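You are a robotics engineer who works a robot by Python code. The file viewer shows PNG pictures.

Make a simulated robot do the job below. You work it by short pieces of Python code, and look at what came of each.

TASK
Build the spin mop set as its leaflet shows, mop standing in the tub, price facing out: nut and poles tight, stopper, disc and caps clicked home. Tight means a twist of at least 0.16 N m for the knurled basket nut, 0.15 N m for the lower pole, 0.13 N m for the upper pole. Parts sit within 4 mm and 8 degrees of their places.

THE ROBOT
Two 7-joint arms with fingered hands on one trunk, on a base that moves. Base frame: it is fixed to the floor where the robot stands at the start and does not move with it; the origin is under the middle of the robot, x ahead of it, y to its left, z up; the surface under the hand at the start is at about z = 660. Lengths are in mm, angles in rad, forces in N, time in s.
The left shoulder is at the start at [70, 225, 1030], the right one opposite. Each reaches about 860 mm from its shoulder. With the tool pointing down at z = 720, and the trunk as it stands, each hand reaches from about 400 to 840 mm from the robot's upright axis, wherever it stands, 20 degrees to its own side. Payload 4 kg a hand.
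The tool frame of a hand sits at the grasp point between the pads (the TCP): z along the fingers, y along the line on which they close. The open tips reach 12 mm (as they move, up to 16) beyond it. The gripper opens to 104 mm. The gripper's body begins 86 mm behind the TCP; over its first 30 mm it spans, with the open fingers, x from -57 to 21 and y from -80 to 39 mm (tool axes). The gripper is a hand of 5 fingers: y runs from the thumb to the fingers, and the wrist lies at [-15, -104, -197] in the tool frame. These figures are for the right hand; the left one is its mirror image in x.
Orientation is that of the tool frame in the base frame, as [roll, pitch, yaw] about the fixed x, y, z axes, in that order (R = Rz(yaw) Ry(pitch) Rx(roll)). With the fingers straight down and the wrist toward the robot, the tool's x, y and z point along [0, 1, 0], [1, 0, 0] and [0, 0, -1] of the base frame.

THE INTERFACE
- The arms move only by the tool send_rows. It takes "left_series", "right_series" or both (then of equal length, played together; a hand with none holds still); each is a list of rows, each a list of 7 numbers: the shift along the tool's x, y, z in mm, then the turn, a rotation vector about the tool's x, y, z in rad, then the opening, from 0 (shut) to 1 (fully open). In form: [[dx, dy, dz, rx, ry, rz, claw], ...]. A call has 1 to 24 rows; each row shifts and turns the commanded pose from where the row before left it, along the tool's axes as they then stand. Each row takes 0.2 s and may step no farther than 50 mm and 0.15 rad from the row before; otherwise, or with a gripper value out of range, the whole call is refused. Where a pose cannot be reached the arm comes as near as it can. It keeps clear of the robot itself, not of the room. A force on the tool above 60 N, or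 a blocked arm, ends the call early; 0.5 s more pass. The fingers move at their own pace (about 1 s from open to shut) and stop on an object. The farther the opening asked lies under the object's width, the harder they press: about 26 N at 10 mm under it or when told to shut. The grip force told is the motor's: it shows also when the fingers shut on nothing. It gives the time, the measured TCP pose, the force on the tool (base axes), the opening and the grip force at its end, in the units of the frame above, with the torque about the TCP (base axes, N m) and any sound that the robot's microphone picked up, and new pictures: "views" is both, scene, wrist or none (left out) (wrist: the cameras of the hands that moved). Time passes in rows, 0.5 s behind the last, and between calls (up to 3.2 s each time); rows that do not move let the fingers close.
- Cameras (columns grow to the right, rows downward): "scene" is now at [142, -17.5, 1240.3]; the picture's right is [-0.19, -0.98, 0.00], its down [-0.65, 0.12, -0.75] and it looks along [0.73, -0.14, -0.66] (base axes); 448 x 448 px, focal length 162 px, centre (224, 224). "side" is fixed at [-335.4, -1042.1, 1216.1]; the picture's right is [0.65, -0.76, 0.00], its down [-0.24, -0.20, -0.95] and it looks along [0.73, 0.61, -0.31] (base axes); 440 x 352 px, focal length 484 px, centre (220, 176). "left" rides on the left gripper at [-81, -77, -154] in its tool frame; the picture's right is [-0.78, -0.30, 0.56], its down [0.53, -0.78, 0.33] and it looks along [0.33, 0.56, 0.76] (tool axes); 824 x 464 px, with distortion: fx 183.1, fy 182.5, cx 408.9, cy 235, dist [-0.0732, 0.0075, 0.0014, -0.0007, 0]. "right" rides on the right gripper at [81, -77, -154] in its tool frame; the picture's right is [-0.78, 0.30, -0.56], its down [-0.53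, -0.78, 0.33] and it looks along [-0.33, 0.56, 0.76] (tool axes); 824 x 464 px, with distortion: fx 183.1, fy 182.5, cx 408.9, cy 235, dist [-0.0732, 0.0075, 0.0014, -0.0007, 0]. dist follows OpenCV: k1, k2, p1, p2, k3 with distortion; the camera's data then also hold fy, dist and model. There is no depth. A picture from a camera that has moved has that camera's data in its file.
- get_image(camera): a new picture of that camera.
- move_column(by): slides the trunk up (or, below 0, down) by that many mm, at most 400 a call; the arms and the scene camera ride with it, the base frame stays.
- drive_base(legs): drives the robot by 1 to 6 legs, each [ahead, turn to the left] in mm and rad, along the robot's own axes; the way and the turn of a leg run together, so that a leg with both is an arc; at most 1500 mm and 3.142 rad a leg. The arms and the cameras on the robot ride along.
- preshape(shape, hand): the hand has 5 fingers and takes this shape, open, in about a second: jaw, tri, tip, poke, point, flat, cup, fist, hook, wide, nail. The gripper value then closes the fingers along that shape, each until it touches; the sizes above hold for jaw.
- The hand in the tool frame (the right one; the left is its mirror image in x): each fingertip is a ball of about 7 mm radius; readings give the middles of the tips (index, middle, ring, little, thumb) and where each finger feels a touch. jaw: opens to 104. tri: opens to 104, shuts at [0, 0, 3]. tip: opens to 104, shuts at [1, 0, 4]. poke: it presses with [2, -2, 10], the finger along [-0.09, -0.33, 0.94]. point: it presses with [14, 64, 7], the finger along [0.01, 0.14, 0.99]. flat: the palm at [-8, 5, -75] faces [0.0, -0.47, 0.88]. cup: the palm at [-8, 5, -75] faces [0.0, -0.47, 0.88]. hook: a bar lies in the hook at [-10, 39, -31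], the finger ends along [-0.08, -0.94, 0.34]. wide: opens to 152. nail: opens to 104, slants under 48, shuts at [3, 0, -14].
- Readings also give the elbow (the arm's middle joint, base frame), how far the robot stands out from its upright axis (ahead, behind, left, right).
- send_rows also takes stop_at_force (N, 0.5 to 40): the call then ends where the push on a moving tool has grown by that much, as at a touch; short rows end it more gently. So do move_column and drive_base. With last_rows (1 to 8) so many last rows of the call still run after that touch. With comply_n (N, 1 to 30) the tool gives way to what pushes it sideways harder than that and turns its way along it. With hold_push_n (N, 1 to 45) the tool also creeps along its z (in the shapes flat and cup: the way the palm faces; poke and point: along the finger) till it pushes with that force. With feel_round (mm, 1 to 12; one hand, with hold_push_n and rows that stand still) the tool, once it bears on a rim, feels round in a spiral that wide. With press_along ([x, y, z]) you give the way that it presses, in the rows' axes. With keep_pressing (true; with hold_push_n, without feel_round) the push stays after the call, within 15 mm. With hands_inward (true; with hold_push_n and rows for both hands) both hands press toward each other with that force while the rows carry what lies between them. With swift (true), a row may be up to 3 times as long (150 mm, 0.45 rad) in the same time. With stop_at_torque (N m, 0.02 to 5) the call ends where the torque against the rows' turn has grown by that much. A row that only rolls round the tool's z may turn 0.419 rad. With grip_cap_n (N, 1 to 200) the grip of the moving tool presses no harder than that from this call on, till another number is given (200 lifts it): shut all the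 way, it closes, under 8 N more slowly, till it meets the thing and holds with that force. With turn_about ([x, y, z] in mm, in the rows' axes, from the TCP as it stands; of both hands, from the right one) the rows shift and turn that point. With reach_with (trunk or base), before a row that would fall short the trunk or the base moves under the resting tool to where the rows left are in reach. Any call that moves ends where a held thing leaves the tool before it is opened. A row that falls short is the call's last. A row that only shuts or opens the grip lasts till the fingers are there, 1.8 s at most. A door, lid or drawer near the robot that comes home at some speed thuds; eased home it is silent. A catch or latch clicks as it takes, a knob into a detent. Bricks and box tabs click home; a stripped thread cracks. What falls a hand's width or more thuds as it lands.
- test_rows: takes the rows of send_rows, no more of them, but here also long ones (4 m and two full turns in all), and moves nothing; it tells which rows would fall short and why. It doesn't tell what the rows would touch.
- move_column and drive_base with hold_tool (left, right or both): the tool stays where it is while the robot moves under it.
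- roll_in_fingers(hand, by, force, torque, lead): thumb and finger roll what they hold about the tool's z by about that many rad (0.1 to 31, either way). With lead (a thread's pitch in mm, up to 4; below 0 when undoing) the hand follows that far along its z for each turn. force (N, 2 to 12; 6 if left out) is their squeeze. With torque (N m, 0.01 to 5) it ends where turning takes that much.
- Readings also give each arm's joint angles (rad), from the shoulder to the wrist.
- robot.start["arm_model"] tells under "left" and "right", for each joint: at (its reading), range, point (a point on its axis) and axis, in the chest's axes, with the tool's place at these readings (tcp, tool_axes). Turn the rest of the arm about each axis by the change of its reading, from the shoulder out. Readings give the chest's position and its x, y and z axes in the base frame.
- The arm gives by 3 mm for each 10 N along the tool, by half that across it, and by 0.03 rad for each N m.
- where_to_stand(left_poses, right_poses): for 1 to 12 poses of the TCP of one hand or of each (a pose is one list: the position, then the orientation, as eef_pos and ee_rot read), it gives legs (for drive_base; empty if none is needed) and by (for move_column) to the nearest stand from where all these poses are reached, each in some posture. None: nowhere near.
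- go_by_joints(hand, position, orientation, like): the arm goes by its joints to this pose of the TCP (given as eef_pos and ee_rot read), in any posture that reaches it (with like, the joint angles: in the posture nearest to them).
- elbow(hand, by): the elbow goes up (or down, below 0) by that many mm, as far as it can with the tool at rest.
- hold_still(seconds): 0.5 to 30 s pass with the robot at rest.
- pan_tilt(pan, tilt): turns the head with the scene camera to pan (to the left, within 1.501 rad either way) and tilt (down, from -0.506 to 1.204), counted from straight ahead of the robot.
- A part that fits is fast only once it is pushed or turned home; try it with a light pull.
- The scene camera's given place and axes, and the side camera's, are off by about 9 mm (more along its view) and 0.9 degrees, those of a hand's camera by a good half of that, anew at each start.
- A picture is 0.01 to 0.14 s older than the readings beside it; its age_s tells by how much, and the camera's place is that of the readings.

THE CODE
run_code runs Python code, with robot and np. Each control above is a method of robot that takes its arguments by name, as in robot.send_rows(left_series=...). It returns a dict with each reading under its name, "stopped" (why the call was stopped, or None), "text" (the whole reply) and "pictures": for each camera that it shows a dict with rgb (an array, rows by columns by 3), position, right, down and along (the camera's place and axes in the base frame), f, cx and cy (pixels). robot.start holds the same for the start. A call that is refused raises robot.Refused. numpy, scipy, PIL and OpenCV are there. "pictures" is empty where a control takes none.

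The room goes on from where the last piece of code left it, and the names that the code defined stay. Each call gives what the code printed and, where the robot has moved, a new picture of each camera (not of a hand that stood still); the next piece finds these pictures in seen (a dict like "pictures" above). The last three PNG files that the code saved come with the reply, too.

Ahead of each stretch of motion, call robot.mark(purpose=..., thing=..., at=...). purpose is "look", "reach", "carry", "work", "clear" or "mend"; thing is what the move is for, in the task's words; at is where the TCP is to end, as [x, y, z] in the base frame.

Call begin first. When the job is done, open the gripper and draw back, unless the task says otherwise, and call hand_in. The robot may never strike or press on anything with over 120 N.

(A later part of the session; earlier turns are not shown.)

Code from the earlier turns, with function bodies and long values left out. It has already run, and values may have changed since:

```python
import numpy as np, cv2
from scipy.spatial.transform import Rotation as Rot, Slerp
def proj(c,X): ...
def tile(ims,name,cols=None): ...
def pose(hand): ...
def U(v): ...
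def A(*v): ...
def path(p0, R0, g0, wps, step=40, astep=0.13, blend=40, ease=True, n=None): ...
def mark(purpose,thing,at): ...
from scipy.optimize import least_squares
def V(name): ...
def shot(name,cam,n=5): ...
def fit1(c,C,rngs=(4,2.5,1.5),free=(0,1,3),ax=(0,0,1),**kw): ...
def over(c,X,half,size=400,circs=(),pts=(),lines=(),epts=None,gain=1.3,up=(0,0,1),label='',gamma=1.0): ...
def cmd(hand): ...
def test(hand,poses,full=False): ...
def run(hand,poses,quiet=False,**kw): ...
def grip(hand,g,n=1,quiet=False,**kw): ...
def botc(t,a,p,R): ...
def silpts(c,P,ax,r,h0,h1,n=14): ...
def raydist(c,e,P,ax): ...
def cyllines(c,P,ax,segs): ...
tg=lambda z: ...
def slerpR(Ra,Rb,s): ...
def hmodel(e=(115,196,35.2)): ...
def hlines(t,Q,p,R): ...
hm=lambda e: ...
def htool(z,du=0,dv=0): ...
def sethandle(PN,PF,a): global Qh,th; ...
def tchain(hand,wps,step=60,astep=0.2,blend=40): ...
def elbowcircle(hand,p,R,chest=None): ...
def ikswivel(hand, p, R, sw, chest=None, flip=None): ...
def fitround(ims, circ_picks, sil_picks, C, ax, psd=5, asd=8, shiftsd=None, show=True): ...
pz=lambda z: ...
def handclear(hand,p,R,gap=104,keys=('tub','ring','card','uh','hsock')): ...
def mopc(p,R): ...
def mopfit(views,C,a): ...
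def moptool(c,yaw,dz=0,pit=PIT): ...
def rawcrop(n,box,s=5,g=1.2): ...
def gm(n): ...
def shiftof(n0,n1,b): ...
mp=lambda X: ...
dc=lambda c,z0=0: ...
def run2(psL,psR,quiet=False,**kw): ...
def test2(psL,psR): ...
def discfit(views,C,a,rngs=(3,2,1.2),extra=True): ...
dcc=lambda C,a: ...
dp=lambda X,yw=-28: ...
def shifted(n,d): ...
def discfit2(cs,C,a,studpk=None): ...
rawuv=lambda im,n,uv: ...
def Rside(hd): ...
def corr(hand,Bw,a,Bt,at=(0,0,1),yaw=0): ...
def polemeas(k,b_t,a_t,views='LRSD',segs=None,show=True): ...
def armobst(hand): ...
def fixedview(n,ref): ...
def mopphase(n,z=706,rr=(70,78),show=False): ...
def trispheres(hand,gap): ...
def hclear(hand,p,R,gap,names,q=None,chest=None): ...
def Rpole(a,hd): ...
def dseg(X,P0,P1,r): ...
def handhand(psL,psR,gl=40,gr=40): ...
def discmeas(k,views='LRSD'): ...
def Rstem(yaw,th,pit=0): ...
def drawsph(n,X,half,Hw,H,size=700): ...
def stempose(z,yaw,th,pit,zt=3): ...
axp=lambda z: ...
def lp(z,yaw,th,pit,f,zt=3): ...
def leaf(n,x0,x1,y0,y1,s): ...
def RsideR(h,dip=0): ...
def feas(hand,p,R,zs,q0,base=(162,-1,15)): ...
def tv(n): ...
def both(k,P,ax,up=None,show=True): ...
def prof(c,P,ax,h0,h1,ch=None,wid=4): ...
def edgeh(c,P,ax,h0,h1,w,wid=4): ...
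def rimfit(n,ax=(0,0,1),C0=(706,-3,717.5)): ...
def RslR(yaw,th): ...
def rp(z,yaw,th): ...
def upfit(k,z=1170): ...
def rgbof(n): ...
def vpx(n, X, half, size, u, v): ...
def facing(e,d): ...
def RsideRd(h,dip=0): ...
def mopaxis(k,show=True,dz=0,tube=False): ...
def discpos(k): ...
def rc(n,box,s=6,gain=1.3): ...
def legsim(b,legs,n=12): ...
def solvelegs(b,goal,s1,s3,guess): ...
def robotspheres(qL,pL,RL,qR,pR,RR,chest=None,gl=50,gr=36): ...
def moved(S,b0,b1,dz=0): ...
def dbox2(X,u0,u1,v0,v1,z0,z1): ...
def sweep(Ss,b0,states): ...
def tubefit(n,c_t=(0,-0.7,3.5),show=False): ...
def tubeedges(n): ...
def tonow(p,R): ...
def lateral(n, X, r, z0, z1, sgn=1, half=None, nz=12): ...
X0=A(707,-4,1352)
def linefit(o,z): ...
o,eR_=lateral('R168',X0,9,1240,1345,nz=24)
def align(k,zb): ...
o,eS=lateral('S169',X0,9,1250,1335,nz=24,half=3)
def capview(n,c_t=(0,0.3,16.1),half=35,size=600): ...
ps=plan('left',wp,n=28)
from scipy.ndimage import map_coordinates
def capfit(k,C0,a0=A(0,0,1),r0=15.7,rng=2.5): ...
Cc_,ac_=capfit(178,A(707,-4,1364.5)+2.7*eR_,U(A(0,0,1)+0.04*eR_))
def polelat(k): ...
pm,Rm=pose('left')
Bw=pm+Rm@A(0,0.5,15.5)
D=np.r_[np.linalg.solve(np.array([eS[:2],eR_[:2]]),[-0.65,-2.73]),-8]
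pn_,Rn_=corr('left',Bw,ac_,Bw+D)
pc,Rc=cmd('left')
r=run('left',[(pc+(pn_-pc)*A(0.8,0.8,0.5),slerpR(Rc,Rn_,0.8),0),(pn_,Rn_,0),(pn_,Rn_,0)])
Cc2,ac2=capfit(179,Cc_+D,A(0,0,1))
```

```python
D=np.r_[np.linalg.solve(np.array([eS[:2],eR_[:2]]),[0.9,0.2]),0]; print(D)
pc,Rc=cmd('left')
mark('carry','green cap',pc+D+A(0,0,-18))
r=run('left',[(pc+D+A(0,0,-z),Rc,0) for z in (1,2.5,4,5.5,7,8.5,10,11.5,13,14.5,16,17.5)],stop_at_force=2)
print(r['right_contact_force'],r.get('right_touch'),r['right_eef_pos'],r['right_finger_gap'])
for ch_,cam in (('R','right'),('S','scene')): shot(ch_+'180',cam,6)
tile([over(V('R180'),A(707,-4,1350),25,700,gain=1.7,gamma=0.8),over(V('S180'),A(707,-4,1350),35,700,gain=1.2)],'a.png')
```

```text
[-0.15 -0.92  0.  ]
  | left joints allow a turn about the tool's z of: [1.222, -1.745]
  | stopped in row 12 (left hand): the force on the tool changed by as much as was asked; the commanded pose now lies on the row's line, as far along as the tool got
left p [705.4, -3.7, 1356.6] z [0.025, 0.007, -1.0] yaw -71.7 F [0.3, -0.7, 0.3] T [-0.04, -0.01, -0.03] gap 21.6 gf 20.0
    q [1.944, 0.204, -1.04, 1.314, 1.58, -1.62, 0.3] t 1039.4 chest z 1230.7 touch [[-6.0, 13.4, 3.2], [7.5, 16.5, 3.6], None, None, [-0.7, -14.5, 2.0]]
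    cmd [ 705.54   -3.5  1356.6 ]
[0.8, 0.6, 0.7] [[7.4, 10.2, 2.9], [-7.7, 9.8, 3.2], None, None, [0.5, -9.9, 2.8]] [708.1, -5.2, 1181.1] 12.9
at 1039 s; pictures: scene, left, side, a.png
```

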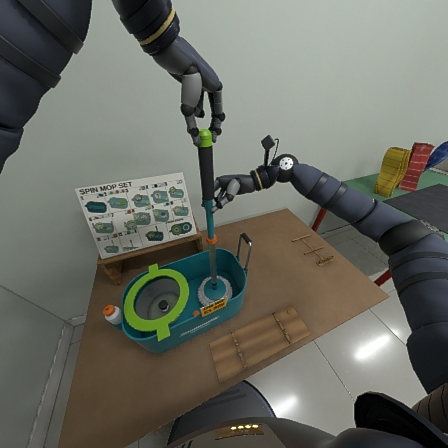

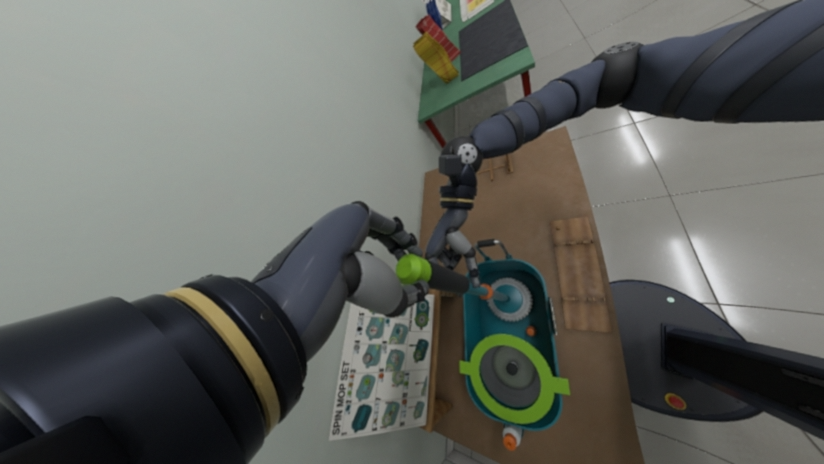

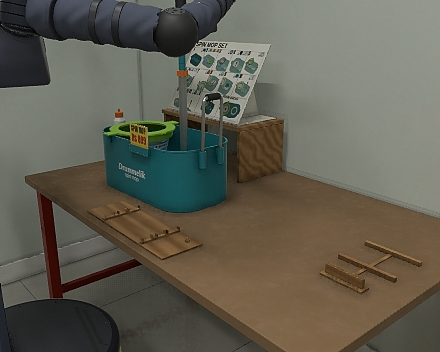

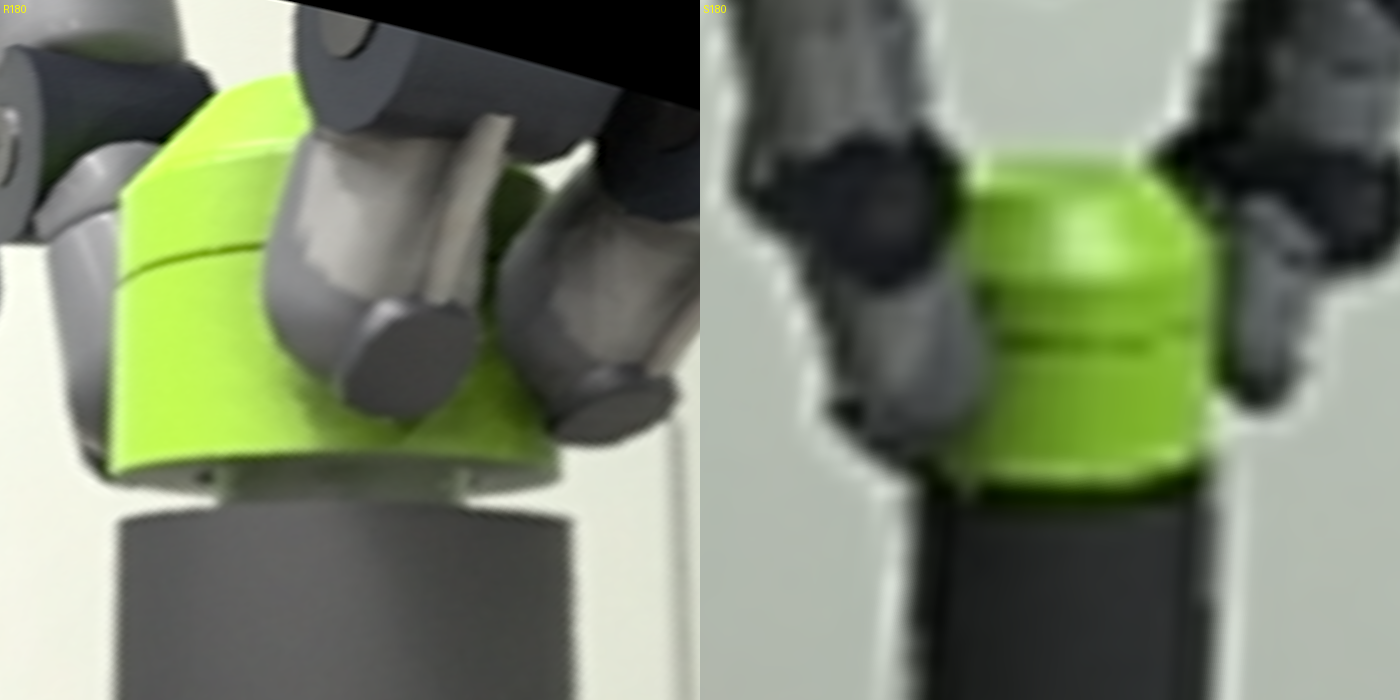

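```python
pl,Rl=cmd('left'); pr,Rr=cmd('right')
mark('work','green cap (press home)',pl+A(0,0,-1))
r=run2([(pl+A(0,0,z),Rl,0) for z in (2,4,5,5,5)],[(pr+A(0,0,z),Rr,0) for z in (2,4,5,5,5)])
if not r['stopped'] and r['right_finger_gap']>11.5:
    pl,Rl=cmd('left'); pr,Rr=cmd('right')
    ss=np.arange(1,13)
    r=run2([(pl+A(0,0,-0.6*s),Rl,0) for s in ss],[(pr+A(0,0,0.4*s),Rr,0) for s in ss],stop_at_force=15)
for ch_,cam in (('R','right'),('S','scene')): shot(ch_+'181',cam,6)
tile([over(V('R181'),A(707,-4,1353),25,700,gain=1.7,gamma=0.8),over(V('S181'),A(707,-4,1353),35,700,gain=1.2)],'a.png')
```

```text
| left joints allow a turn about the tool's z of: [1.222, -1.745]
  | right joints allow a turn about the tool's z of: [2.269, -1.92]
left p [706.0, -2.6, 1360.6] z [0.025, 0.007, -1.0] yaw -71.7 F [0.3, -0.6, 0.8] T [0.0, -0.01, -0.01] gap 21.6 gf 20.0
    q [1.957, 0.197, -1.037, 1.297, 1.585, -1.628, 0.293] t 1041.1 chest z 1230.7 mean force [0.01, -0.24, 0.05] touch [[-5.7, 13.6, 3.2], [6.7, 16.1, 3.9], None, None, [-0.3, -15.4, 1.8]]
right p [709.6, -4.9, 1185.3] z [-0.224, 0.837, -0.498] yaw 14.9 F [-0.2, 0.2, -3.4] T [-0.07, 0.01, -0.02] gap 13.1 gf 24.0
    q [1.346, 0.798, -1.127, 1.651, 2.199, -0.958, 0.424] t 1041.1 chest z 1230.7 mean force [-0.02, 0.07, -3.48] touch [[7.4, 9.0, 3.3], [-8.0, 10.0, 3.9], None, None, [0.1, -10.1, 2.8]]
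    cmd [ 705.7   -3.2 1361.1] [ 708.47   -5.48 1186.3 ]
  | left joints allow a turn about the tool's z of: [1.222, -1.745]
  | right joints allow a turn about the tool's z of: [2.269, -1.92]
left p [705.4, -2.5, 1356.3] z [0.026, 0.002, -1.0] yaw -71.8 F [0.1, -0.8, 8.9] T [-0.04, 0.02, -0.01] gap 21.7 gf 19.9
    q [1.946, 0.206, -1.035, 1.314, 1.58, -1.623, 0.298] t 1043.7 chest z 1230.7 touch [[-5.4, 12.9, 2.5], [6.6, 14.6, 4.8], None, None, [0.3, -14.4, 3.2]]
right p [709.1, -5.0, 1187.1] z [-0.223, 0.836, -0.502] yaw 14.8 F [0.0, 1.2, -12.8] T [-0.06, 0.05, -0.03] gap 12.7 gf 23.9
    q [1.351, 0.796, -1.127, 1.651, 2.197, -0.96, 0.431] t 1043.7 chest z 1230.7 touch [[7.6, 10.0, 3.0], [-9.4, 9.3, 3.4], None, None, [-1.5, -9.5, 2.6]]
    cmd [ 705.66   -3.1  1353.66] [ 708.5    -5.47 1191.19]
at 1044 s; pictures: scene, right, side, a.png
```

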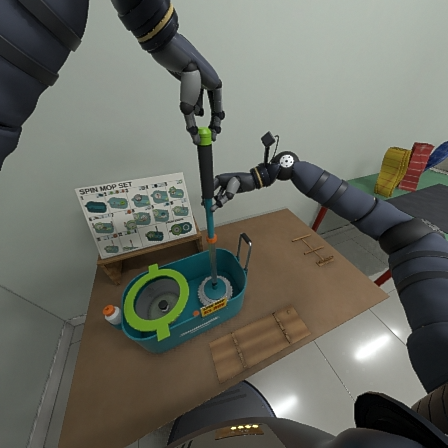

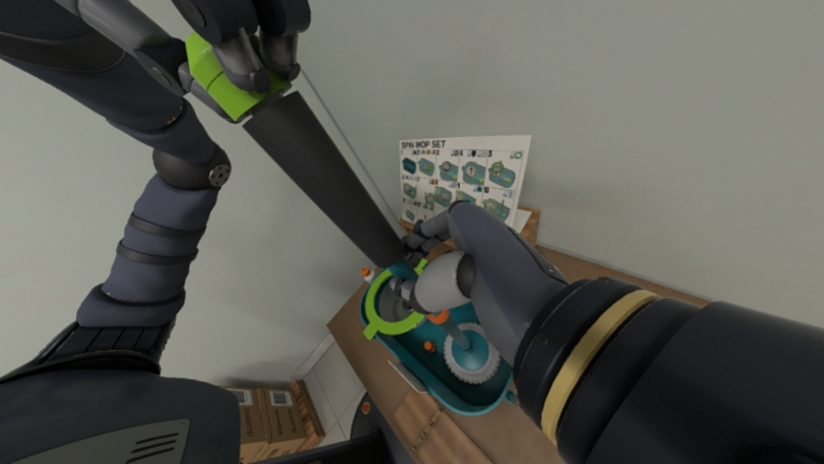

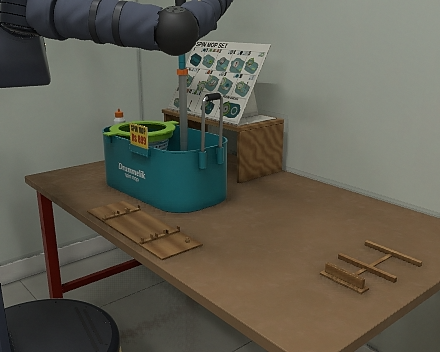

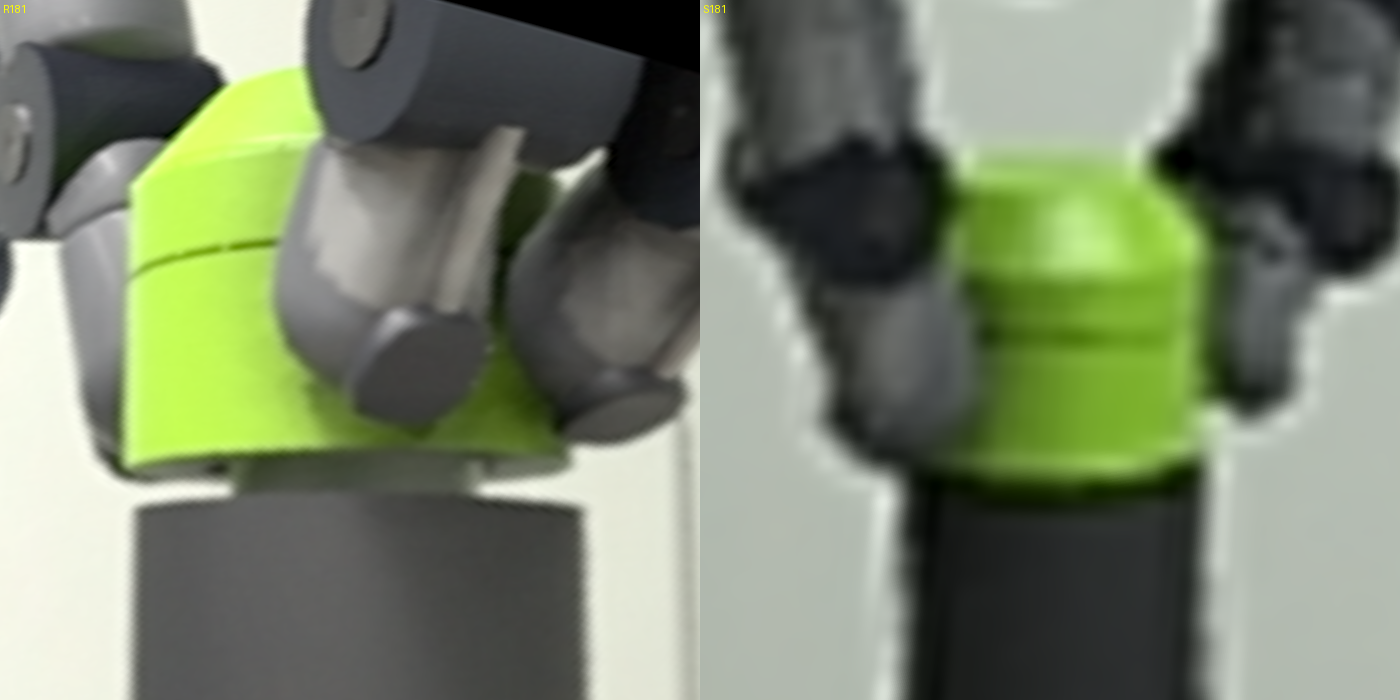

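```python
pl,Rl=cmd('left'); pr,Rr=cmd('right')
ss=np.arange(1,10)
r=run2([(pl+A(0,0,-0.5*s),Rl,0) for s in ss],[(pr+A(0,0,0.55*s),Rr,0) for s in ss],stop_at_force=9)
for ch_,cam in (('R','right'),): shot(ch_+'182',cam,4)
tile([over(V('R182'),A(707,-4,1353),25,700,gain=1.7,gamma=0.8)],'a.png')
```

```text
| left joints allow a turn about the tool's z of: [1.222, -1.92]
  | right joints allow a turn about the tool's z of: [2.269, -1.92]
  | heard: snap
left p [704.9, -3.1, 1356.2] z [0.029, -0.004, -1.0] yaw -71.8 F [2.1, -2.3, 15.9] T [-0.04, -0.01, 0.04] gap 22.4 gf 20.6
    q [1.941, 0.209, -1.035, 1.326, 1.574, -1.616, 0.305] t 1045.9 chest z 1230.7 touch [[-6.5, 12.6, 2.9], [6.2, 15.0, 4.4], None, None, [0.1, -15.3, 3.0]]
right p [708.6, -2.6, 1191.5] z [-0.226, 0.836, -0.499] yaw 15.0 F [-2.0, 3.1, -18.8] T [-0.08, 0.06, -0.1] gap 11.5 gf 24.6
    q [1.358, 0.794, -1.126, 1.653, 2.196, -0.963, 0.442] t 1045.9 chest z 1230.7 touch [[6.8, 9.2, 3.1], [-10.3, 9.4, 3.3], None, None, [-4.5, -10.4, 3.2]]
    cmd [ 705.58   -3.06 1349.15] [ 708.52   -5.4  1196.27]
at 1046 s; pictures: scene, right, side, a.png
```

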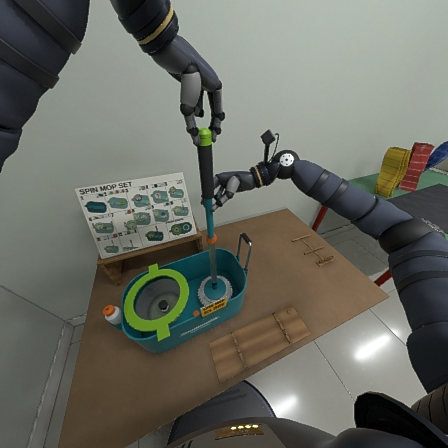

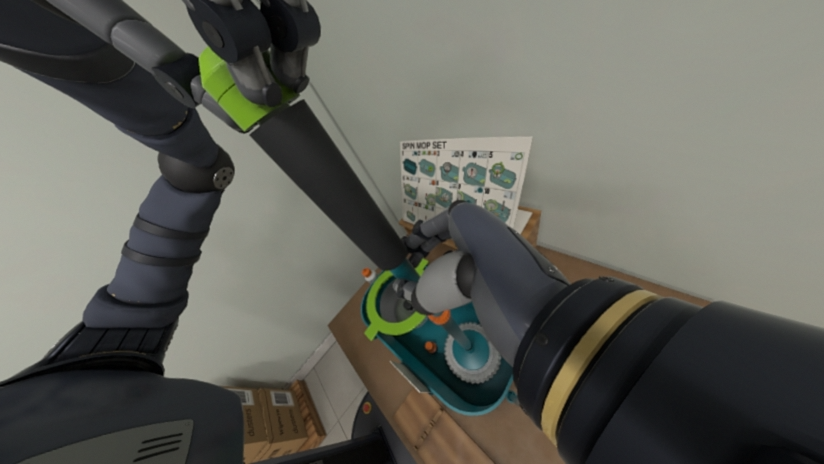

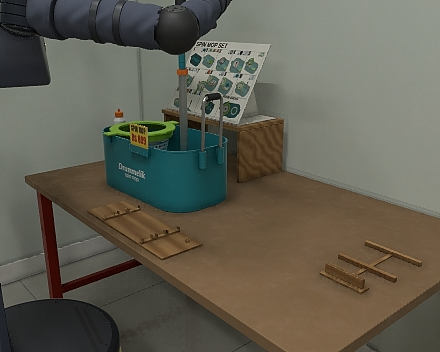

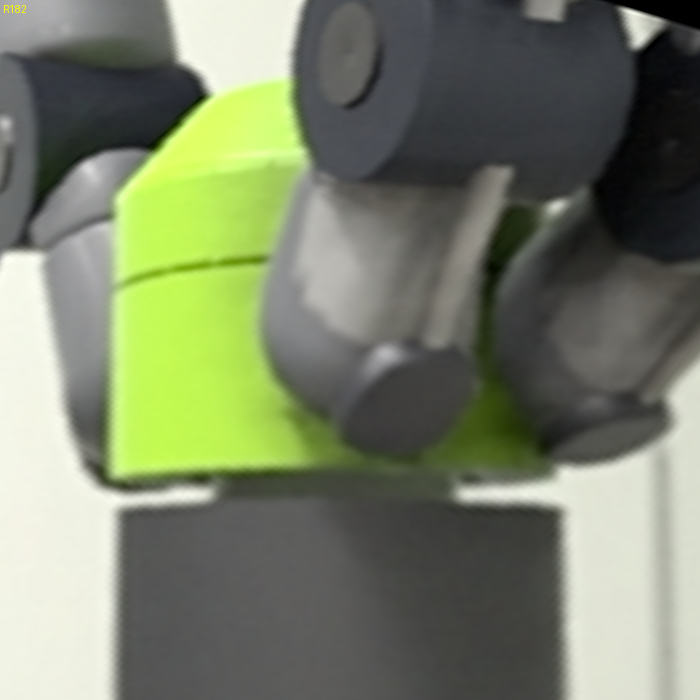

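```python
pl,Rl=cmd('left'); pr,Rr=cmd('right')
mark('work','green cap (light pull check)',pl+A(0,0,9))
fr=(0.35,0.7,1.0,1.0,1.0,1.0)
zl=(2.5,5,7,8.5,9,9)
r=run2([(pl+A(0,0,z),Rl,0) for z in zl],[(pr+A(0,0,-6.5*f_),Rr,0) for f_ in fr])
for ch_,cam in (('L','left'),('R','right'),('S','scene'),('D','side')): shot(ch_+'183',cam,5)
tile([over(V('R183'),A(707,-4,1353),25,700,gain=1.7,gamma=0.8),over(V('R183'),A(707,-4,700),110,700,gain=1.9,gamma=0.8,circs=[(707,-4,700,80)])],'a.png')
```

```text
| left joints allow a turn about the tool's z of: [1.222, -1.745]
  | right joints allow a turn about the tool's z of: [2.269, -1.92]
left p [705.8, -2.2, 1356.4] z [0.025, 0.006, -1.0] yaw -71.7 F [0.7, -1.9, -0.3] T [-0.02, -0.02, 0.0] gap 22.1 gf 20.0
    q [1.946, 0.201, -1.035, 1.309, 1.578, -1.627, 0.297] t 1047.2 chest z 1230.7 touch [[-5.9, 12.5, 2.7], [6.8, 15.0, 3.7], None, None, [-0.9, -15.2, 1.9]]
right p [708.7, -4.3, 1188.9] z [-0.222, 0.838, -0.498] yaw 14.9 F [-0.1, 2.7, -4.1] T [-0.05, 0.02, -0.04] gap 11.5 gf 24.4
    q [1.349, 0.796, -1.121, 1.653, 2.197, -0.96, 0.433] t 1047.2 chest z 1230.7 touch [[6.5, 9.3, 3.4], [-8.7, 9.9, 3.5], None, None, [-4.2, -9.8, 3.3]]
    cmd [ 705.64   -2.84 1357.61] [ 708.55   -5.35 1189.88]
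at 1047 s; pictures: scene, side, a.png
```

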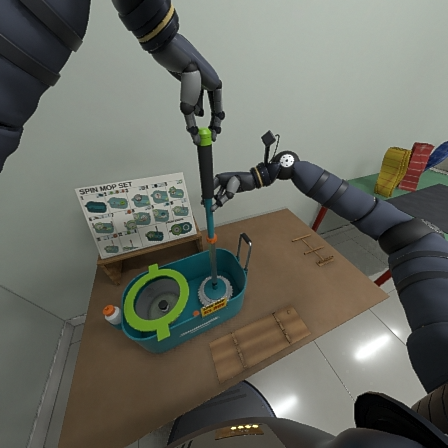

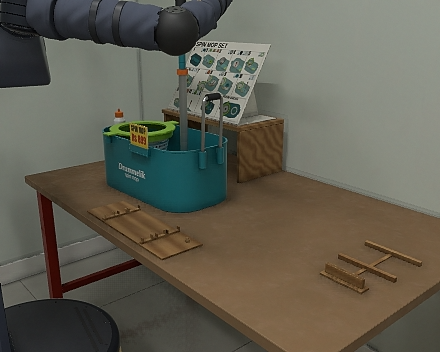

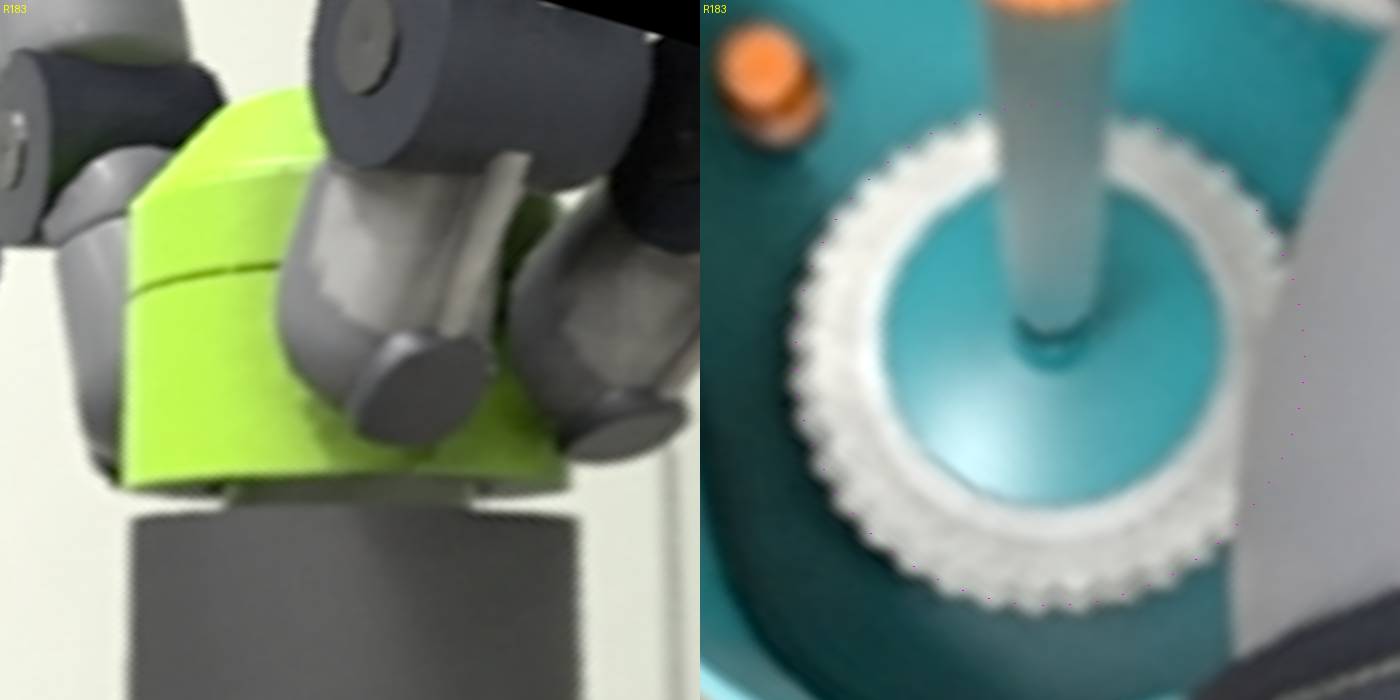

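```python
pl,Rl=cmd('left'); pr,Rr=cmd('right')
fr=(0.4,0.8,1.0,1.0,1.0)
r=run2([(pl+A(0,0,3.0*f_),Rl,0) for f_ in fr],[(pr+A(-0.3,1.5,-2.2)*f_,Rr,0) for f_ in fr])
for ch_,cam in (('L','left'),('R','right'),('S','scene'),('D','side')): shot(ch_+'184',cam,5)
tile([over(V('R184'),A(707,-4,1353),25,700,gain=1.7,gamma=0.8),over(V('R184'),A(707,-4,700),110,700,gain=1.9,gamma=0.8,circs=[(707,-4,700,80)])],'a.png')
for k in (165,166,168,172,180,184):
    try:
        print(k,[np.round(fit1(V(n),[707,-3,696+(3 if k==184 else 0),80],free=(0,1),rngs=(4,3,2.5))[0][:2],1) for n in ('R%d'%k,'S%d'%k)])
    except Exception as e: print(k,e)
```

```text
| left joints allow a turn about the tool's z of: [1.222, -1.745]
  | right joints allow a turn about the tool's z of: [2.269, -1.92]
left p [706.1, -2.7, 1358.1] z [0.025, 0.006, -1.0] yaw -71.7 F [-1.3, -1.9, -6.1] T [-0.04, 0.02, 0.04] gap 21.7 gf 20.0
    q [1.948, 0.201, -1.033, 1.306, 1.58, -1.63, 0.295] t 1048.3 chest z 1230.7 mean force [-0.17, -1.91, -6.56] touch [[-5.3, 14.5, 2.9], [7.2, 14.7, 3.1], None, None, [0.0, -14.7, 2.7]]
right p [708.3, -4.1, 1188.9] z [-0.221, 0.839, -0.498] yaw 15.0 F [0.4, 2.2, 2.3] T [-0.05, 0.01, 0.01] gap 11.5 gf 24.0
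    q [1.346, 0.798, -1.119, 1.656, 2.197, -0.956, 0.433] t 1048.3 chest z 1230.7 mean force [0.6, 2.43, 2.94] touch [[8.0, 9.7, 3.0], [-8.6, 9.9, 3.4], None, None, [-3.7, -9.8, 3.0]]
    cmd [ 705.71   -2.78 1360.65] [ 708.24   -3.96 1187.69]
165 [array([706.7,  -1.1]), array([708. ,  -4.2])]
166 [array([707.1,  -3.6]), array([707.7,  -3.7])]
168 [array([706.3,  -2.8]), array([708.1,  -3.8])]
172 [array([706.1,  -2.3]), array([707.1,  -3.9])]
180 [array([705.9,  -2.2]), array([707.8,  -4.1])]
184 [array([704.2,  -3.9]), array([706.8,  -5.9])]
at 1048 s; pictures: scene, side, a.png
```

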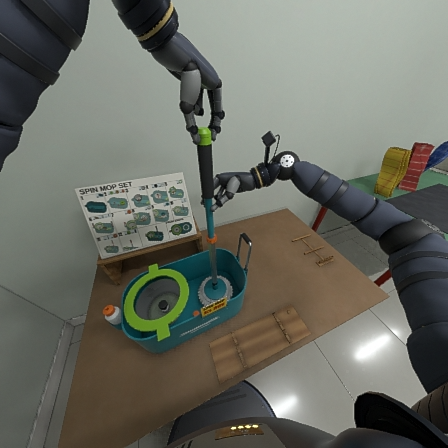

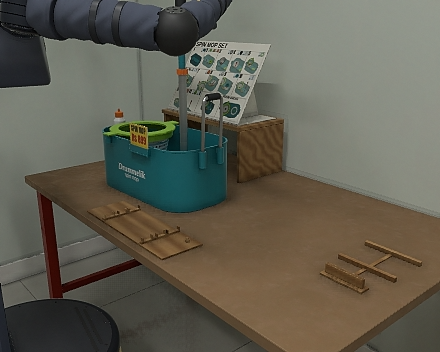

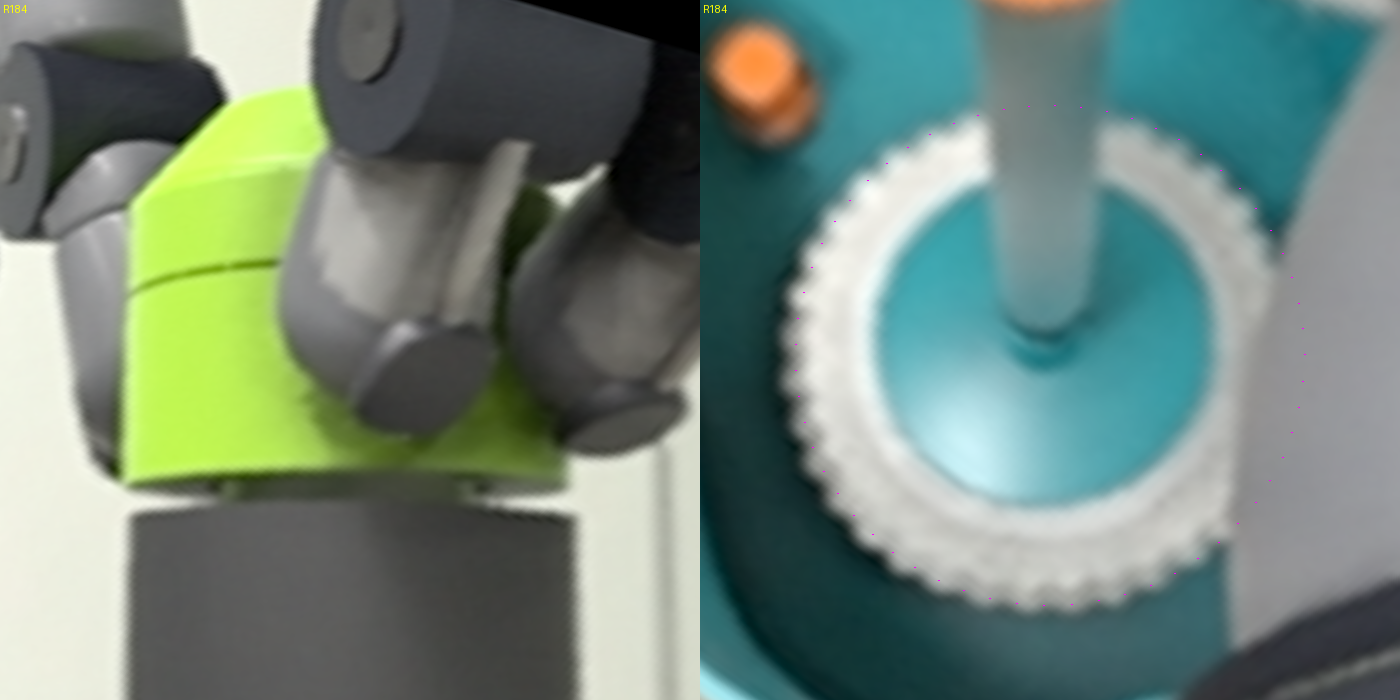

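```python
pl,Rl=cmd('left'); pr,Rr=cmd('right')
mark('carry','mop onto the plate',pl+A(0,0,-5))
r=run2([(pl+A(0,0,z),Rl,0) for z in (-1,-2,-2.5,-2.5,-2.5,-2.5,-2.5,-2.5)],[(pr+A(0,y,0),Rr,g) for y,g in ((1,0),(2,0),(2,0.36),(2,0.36),(2,0.36),(2,0.36),(2,0.36),(2,0.36))])
for ch_,cam in (('L','left'),('R','right'),('S','scene'),('D','side')): shot(ch_+'185',cam,5)
tile([over(V('R185'),A(707,-4,1353),25,700,gain=1.7,gamma=0.8),over(V('R185'),A(707,-4,700),110,700,gain=1.9,gamma=0.8,circs=[(707,-4,700,80)])],'a.png')
def headpos(k,dz=0): print(k,[np.round(fit1(V(n),[707,-3,696+dz,80],free=(0,1),rngs=(4,3,2.5))[0][:2],1) for n in ('R%d'%k,'S%d'%k)])
headpos(185,2); polelat(185)
```

```text
| left joints allow a turn about the tool's z of: [1.222, -1.745]
  | right joints allow a turn about the tool's z of: [2.269, -1.92]
left p [706.6, -3.7, 1356.9] z [0.025, 0.006, -1.0] yaw -71.7 F [0.2, 0.3, -3.6] T [-0.01, -0.04, 0.0] gap 21.7 gf 19.6
    q [1.944, 0.202, -1.033, 1.309, 1.576, -1.628, 0.297] t 1050.8 chest z 1230.7 mean force [-0.08, -0.03, -3.7] touch [[-6.7, 13.2, 2.9], [6.9, 14.9, 3.0], None, None, [1.6, -14.6, 1.8]]
right p [708.2, -3.2, 1186.7] z [-0.224, 0.837, -0.498] yaw 15.0 F [-0.9, -0.1, -0.5] T [-0.01, 0.0, -0.01] gap 38.5 gf 0.0
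    q [1.344, 0.794, -1.122, 1.656, 2.192, -0.956, 0.435] t 1050.8 chest z 1230.7 mean force [0.09, -0.1, 0.13]
    cmd [ 705.83   -2.91 1358.21] [ 708.23   -2.19 1187.5 ]
185 [array([703.7,   0.1]), array([706.1,  -1.9])]
tube R (np.float64(0.3), np.float64(0.0052), np.float64(15.67), np.float64(0.02)) steel R -0.24 tube S (np.float64(-0.26), np.float64(0.0015), np.float64(15.44), np.float64(0.22))
at 1051 s; pictures: scene, right, side, a.png
```

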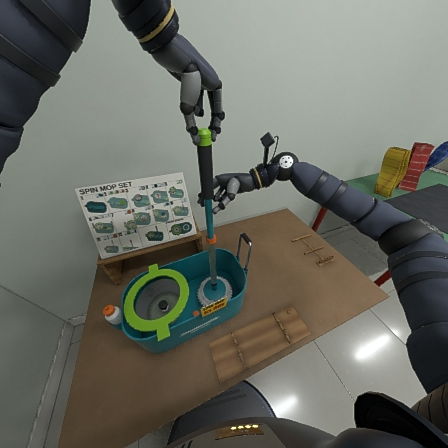

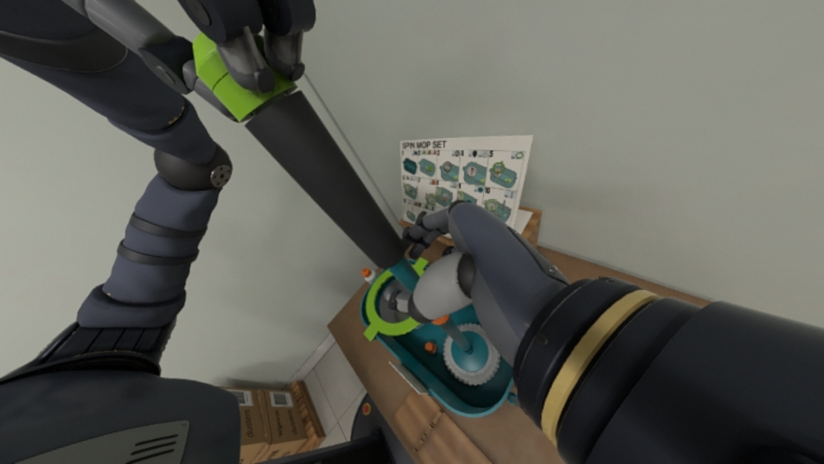

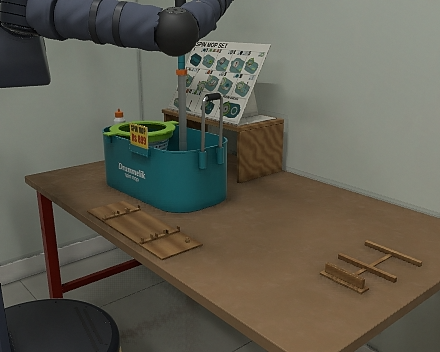

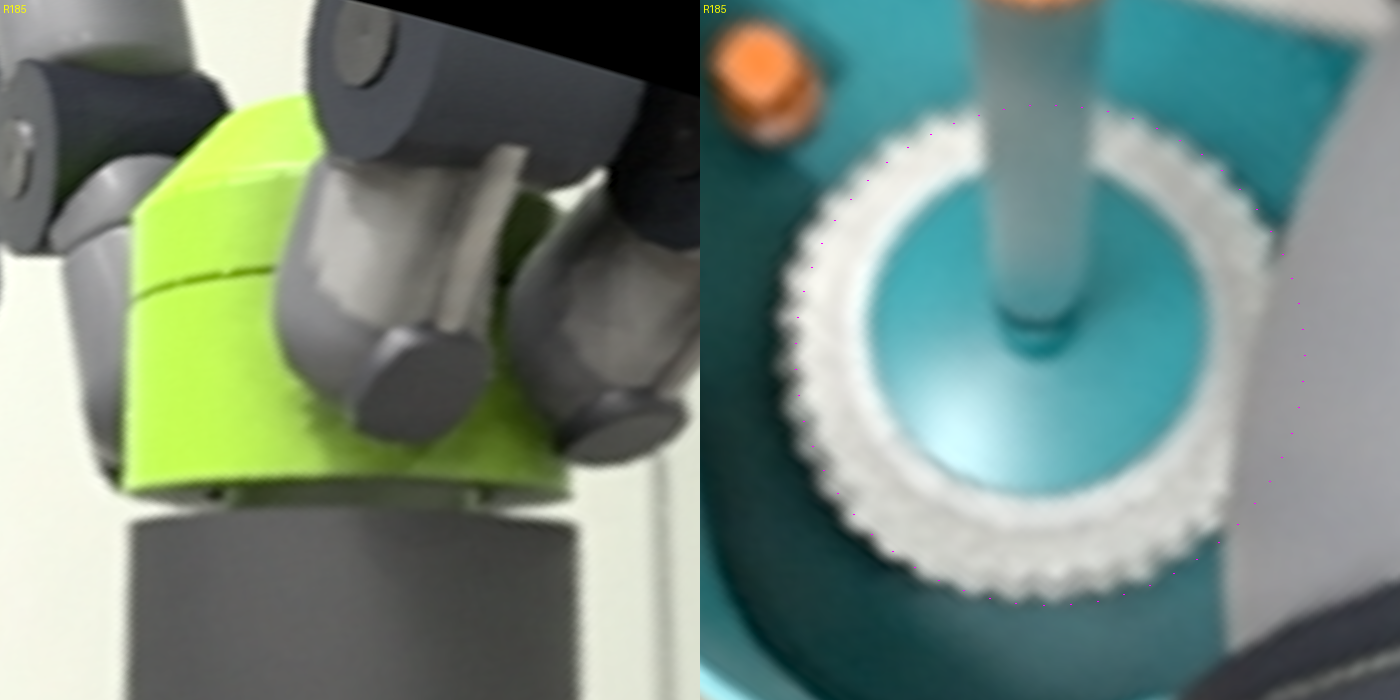

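```python
pl,Rl=cmd('left'); D=A(2.6,-2.7,-1.0)
mark('carry','mop onto the plate',pl+D+A(0,0,-4))
r=run('left',[(pl+D*f_,Rl,0) for f_ in (0.25,0.5,0.75,1,1,1)])
for ch_,cam in (('R','right'),('S','scene')): shot(ch_+'186',cam,5)
headpos(186,1.5); polelat(186)
tile([over(V('R186'),A(707,-4,700),110,700,gain=1.9,gamma=0.8,circs=[(707,-4,700,80)])],'a.png')
```

```text
| left joints allow a turn about the tool's z of: [1.222, -1.745]
left p [708.5, -4.9, 1355.5] z [0.025, 0.006, -1.0] yaw -71.7 F [0.5, 1.0, -3.7] T [-0.03, 0.02, 0.0] gap 21.7 gf 20.3
    q [1.941, 0.197, -1.035, 1.3, 1.573, -1.625, 0.29] t 1052.2 chest z 1230.7 mean force [-0.33, 0.45, -3.83] touch [[-6.5, 12.8, 3.9], [8.1, 15.1, 3.6], None, None, [0.6, -14.8, 2.2]]
    cmd [ 708.44   -5.54 1357.21]
186 [array([705.4,  -0.7]), array([706.8,  -2.4])]
tube R (np.float64(3.39), np.float64(0.0082), np.float64(15.78), np.float64(0.02)) steel R -1.58 tube S (np.float64(0.81), np.float64(0.0068), np.float64(15.29), np.float64(0.22))
at 1052 s; pictures: scene, side, a.png
```

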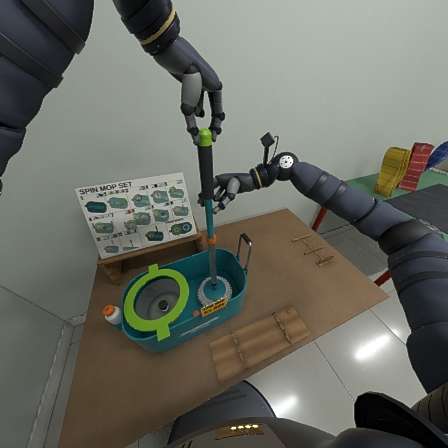

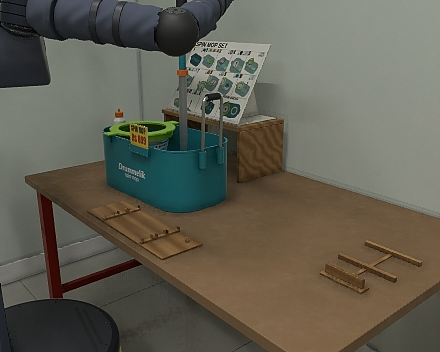

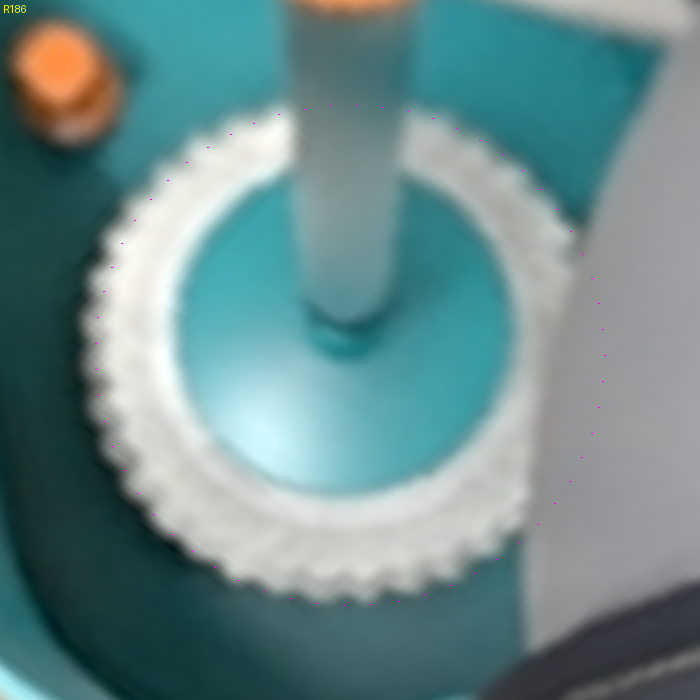

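```python
pl,Rl=cmd('left'); w_=A(-0.75,-0.66,0)*0.0065
r=run('left',[(pl+A(0,-0.3,0.3)*f_,Rot.from_rotvec(w_*f_).as_matrix()@Rl,0) for f_ in (0.33,0.66,1,1,1)])
for ch_,cam in (('R','right'),('S','scene')): shot(ch_+'187',cam,5)
headpos(187,1.5); polelat(187)
```

```text
| left joints allow a turn about the tool's z of: [1.222, -1.745]
left p [709.7, -5.2, 1356.9] z [0.032, 0.003, -0.999] yaw -71.7 F [-0.3, 0.2, -3.6] T [0.03, -0.01, 0.04] gap 21.7 gf 19.9
    q [1.943, 0.199, -1.035, 1.304, 1.569, -1.621, 0.29] t 1053.5 chest z 1230.7 mean force [-0.05, -0.08, -3.32] touch [[-6.1, 13.6, 2.6], [5.9, 14.4, 3.1], None, None, [0.9, -15.1, 2.2]]
    cmd [ 708.61   -5.76 1357.65]
187 [array([705. ,  -2.5]), array([707.1,  -4.7])]
tube R (np.float64(3.52), np.float64(0.0071), np.float64(15.8), np.float64(0.01)) steel R -0.83 tube S (np.float64(0.47), np.float64(-0.0005), np.float64(15.32), np.float64(0.24))
at 1054 s; pictures: scene, side
```

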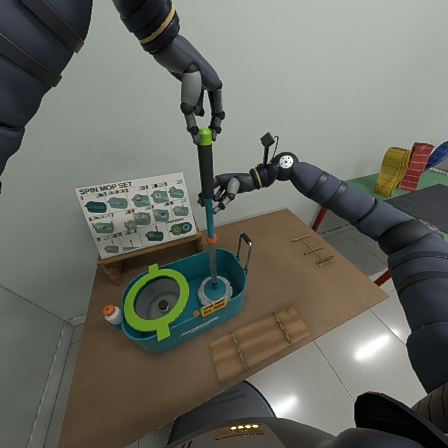

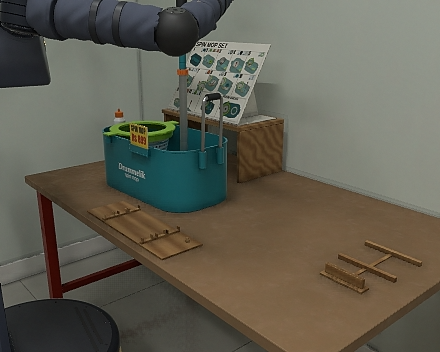

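```python
pl,Rl=cmd('left')
r=run('left',[(pl+A(0,0,-z),Rl,0) for z in (1,2,3,3.8,4.5,4.5,4.5)],stop_at_force=3)
for ch_,cam in (('R','right'),('S','scene')): shot(ch_+'188',cam,5)
headpos(188,0); polelat(188)
```

```text
| left joints allow a turn about the tool's z of: [1.222, -1.745]
left p [708.4, -6.6, 1354.6] z [0.032, 0.002, -0.999] yaw -71.7 F [-0.7, 0.5, 1.7] T [-0.02, 0.0, -0.02] gap 21.6 gf 20.0
    q [1.936, 0.199, -1.037, 1.311, 1.564, -1.616, 0.293] t 1055.2 chest z 1230.8 mean force [-0.23, 0.23, 0.82] touch [[-6.2, 12.9, 3.1], [6.2, 15.6, 3.3], None, None, [0.0, -14.5, 2.2]]
    cmd [ 708.57   -5.92 1353.44]
188 [array([705.6,  -2.3]), array([706.8,  -4.8])]
tube R (np.float64(3.47), np.float64(0.0075), np.float64(15.96), np.float64(0.01)) steel R -2.27 tube S (np.float64(1.94), np.float64(-0.0003), np.float64(15.33), np.float64(0.21))
at 1055 s; pictures: scene, left, side
```

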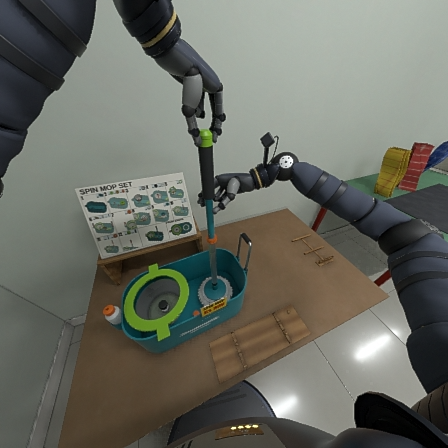

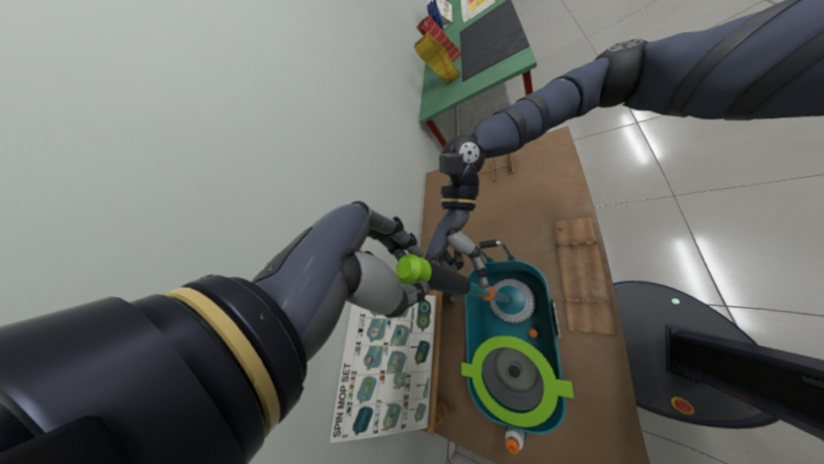

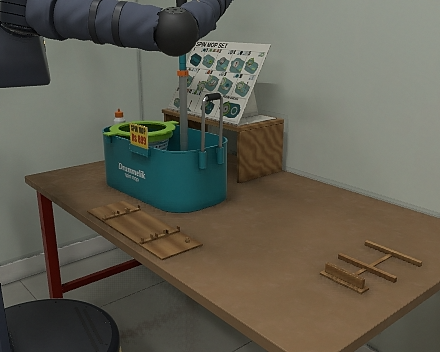

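```python
pl,Rl=cmd('left')
pE=A(700,215,1385)
ps=[(pl+A(0,0,0.4),Rl,0.55)]*3+path(pl,Rl,0.55,[(pl+A(0,2,42),Rl,0.55),(pl+A(0,60,48),Rl,0.55),(pE,Rl,0.55)],step=25,blend=15)
print(len(ps),test('left',ps),[hclear('left',p,R,56,['fullpole'])['fullpole'] for p,R,g in ps])
mark('clear','green cap',pE)
r=run('left',ps[:3])
print(r['left_finger_gap'])
if r['left_finger_gap']>45:
    r=run('left',ps[3:])
for ch_,cam in (('L','left'),('R','right'),('S','scene'),('D','side')): shot(ch_+'189',cam,6)
headpos(189,0); polelat(189)
tile([over(V('R189'),A(707,-4,1345),30,700,gain=1.5,gamma=0.8),over(V('L189'),A(707,-4,1280),110,700,gain=1.5,gamma=0.8)],'a.png')
```

```text
15 every row is in reach [9, 9, 9, 14, 29, 27, 28, 37, 50, 67, 87, 108, 129, 151, 162]
  | left joints allow a turn about the tool's z of: [1.222, -1.745]
left p [706.9, -6.0, 1354.0] z [0.032, 0.003, -0.999] yaw -71.7 F [0.2, 1.2, 0.7] T [0.03, -0.01, -0.04] gap 57.6 gf 0.1
    q [1.936, 0.201, -1.035, 1.314, 1.564, -1.618, 0.297] t 1057.0 chest z 1230.8 mean force [-0.15, 0.36, 0.06]
    cmd [ 708.28   -5.93 1353.87]
57.6
  | left joints allow a turn about the tool's z of: [1.396, -2.618]
left p [700.2, 216.4, 1384.5] z [0.032, 0.002, -0.999] yaw -71.7 F [0.6, 0.0, 0.1] T [0.03, -0.03, 0.0] gap 57.6 gf 0.0
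    q [1.962, 0.735, -0.892, 1.66, 1.866, -1.803, 0.237] t 1060.0 chest z 1231.9
    cmd [ 699.98  215.08 1384.95]
189 [array([705.6,  -2.6]), array([706.7,  -4.5])]
tube R (np.float64(-0.24), np.float64(0.0004), np.float64(15.94), np.float64(0.01)) steel R 1.01 tube S (np.float64(1.72), np.float64(-0.0022), np.float64(15.48), np.float64(0.18))
at 1060 s; pictures: scene, left, side, a.png
```

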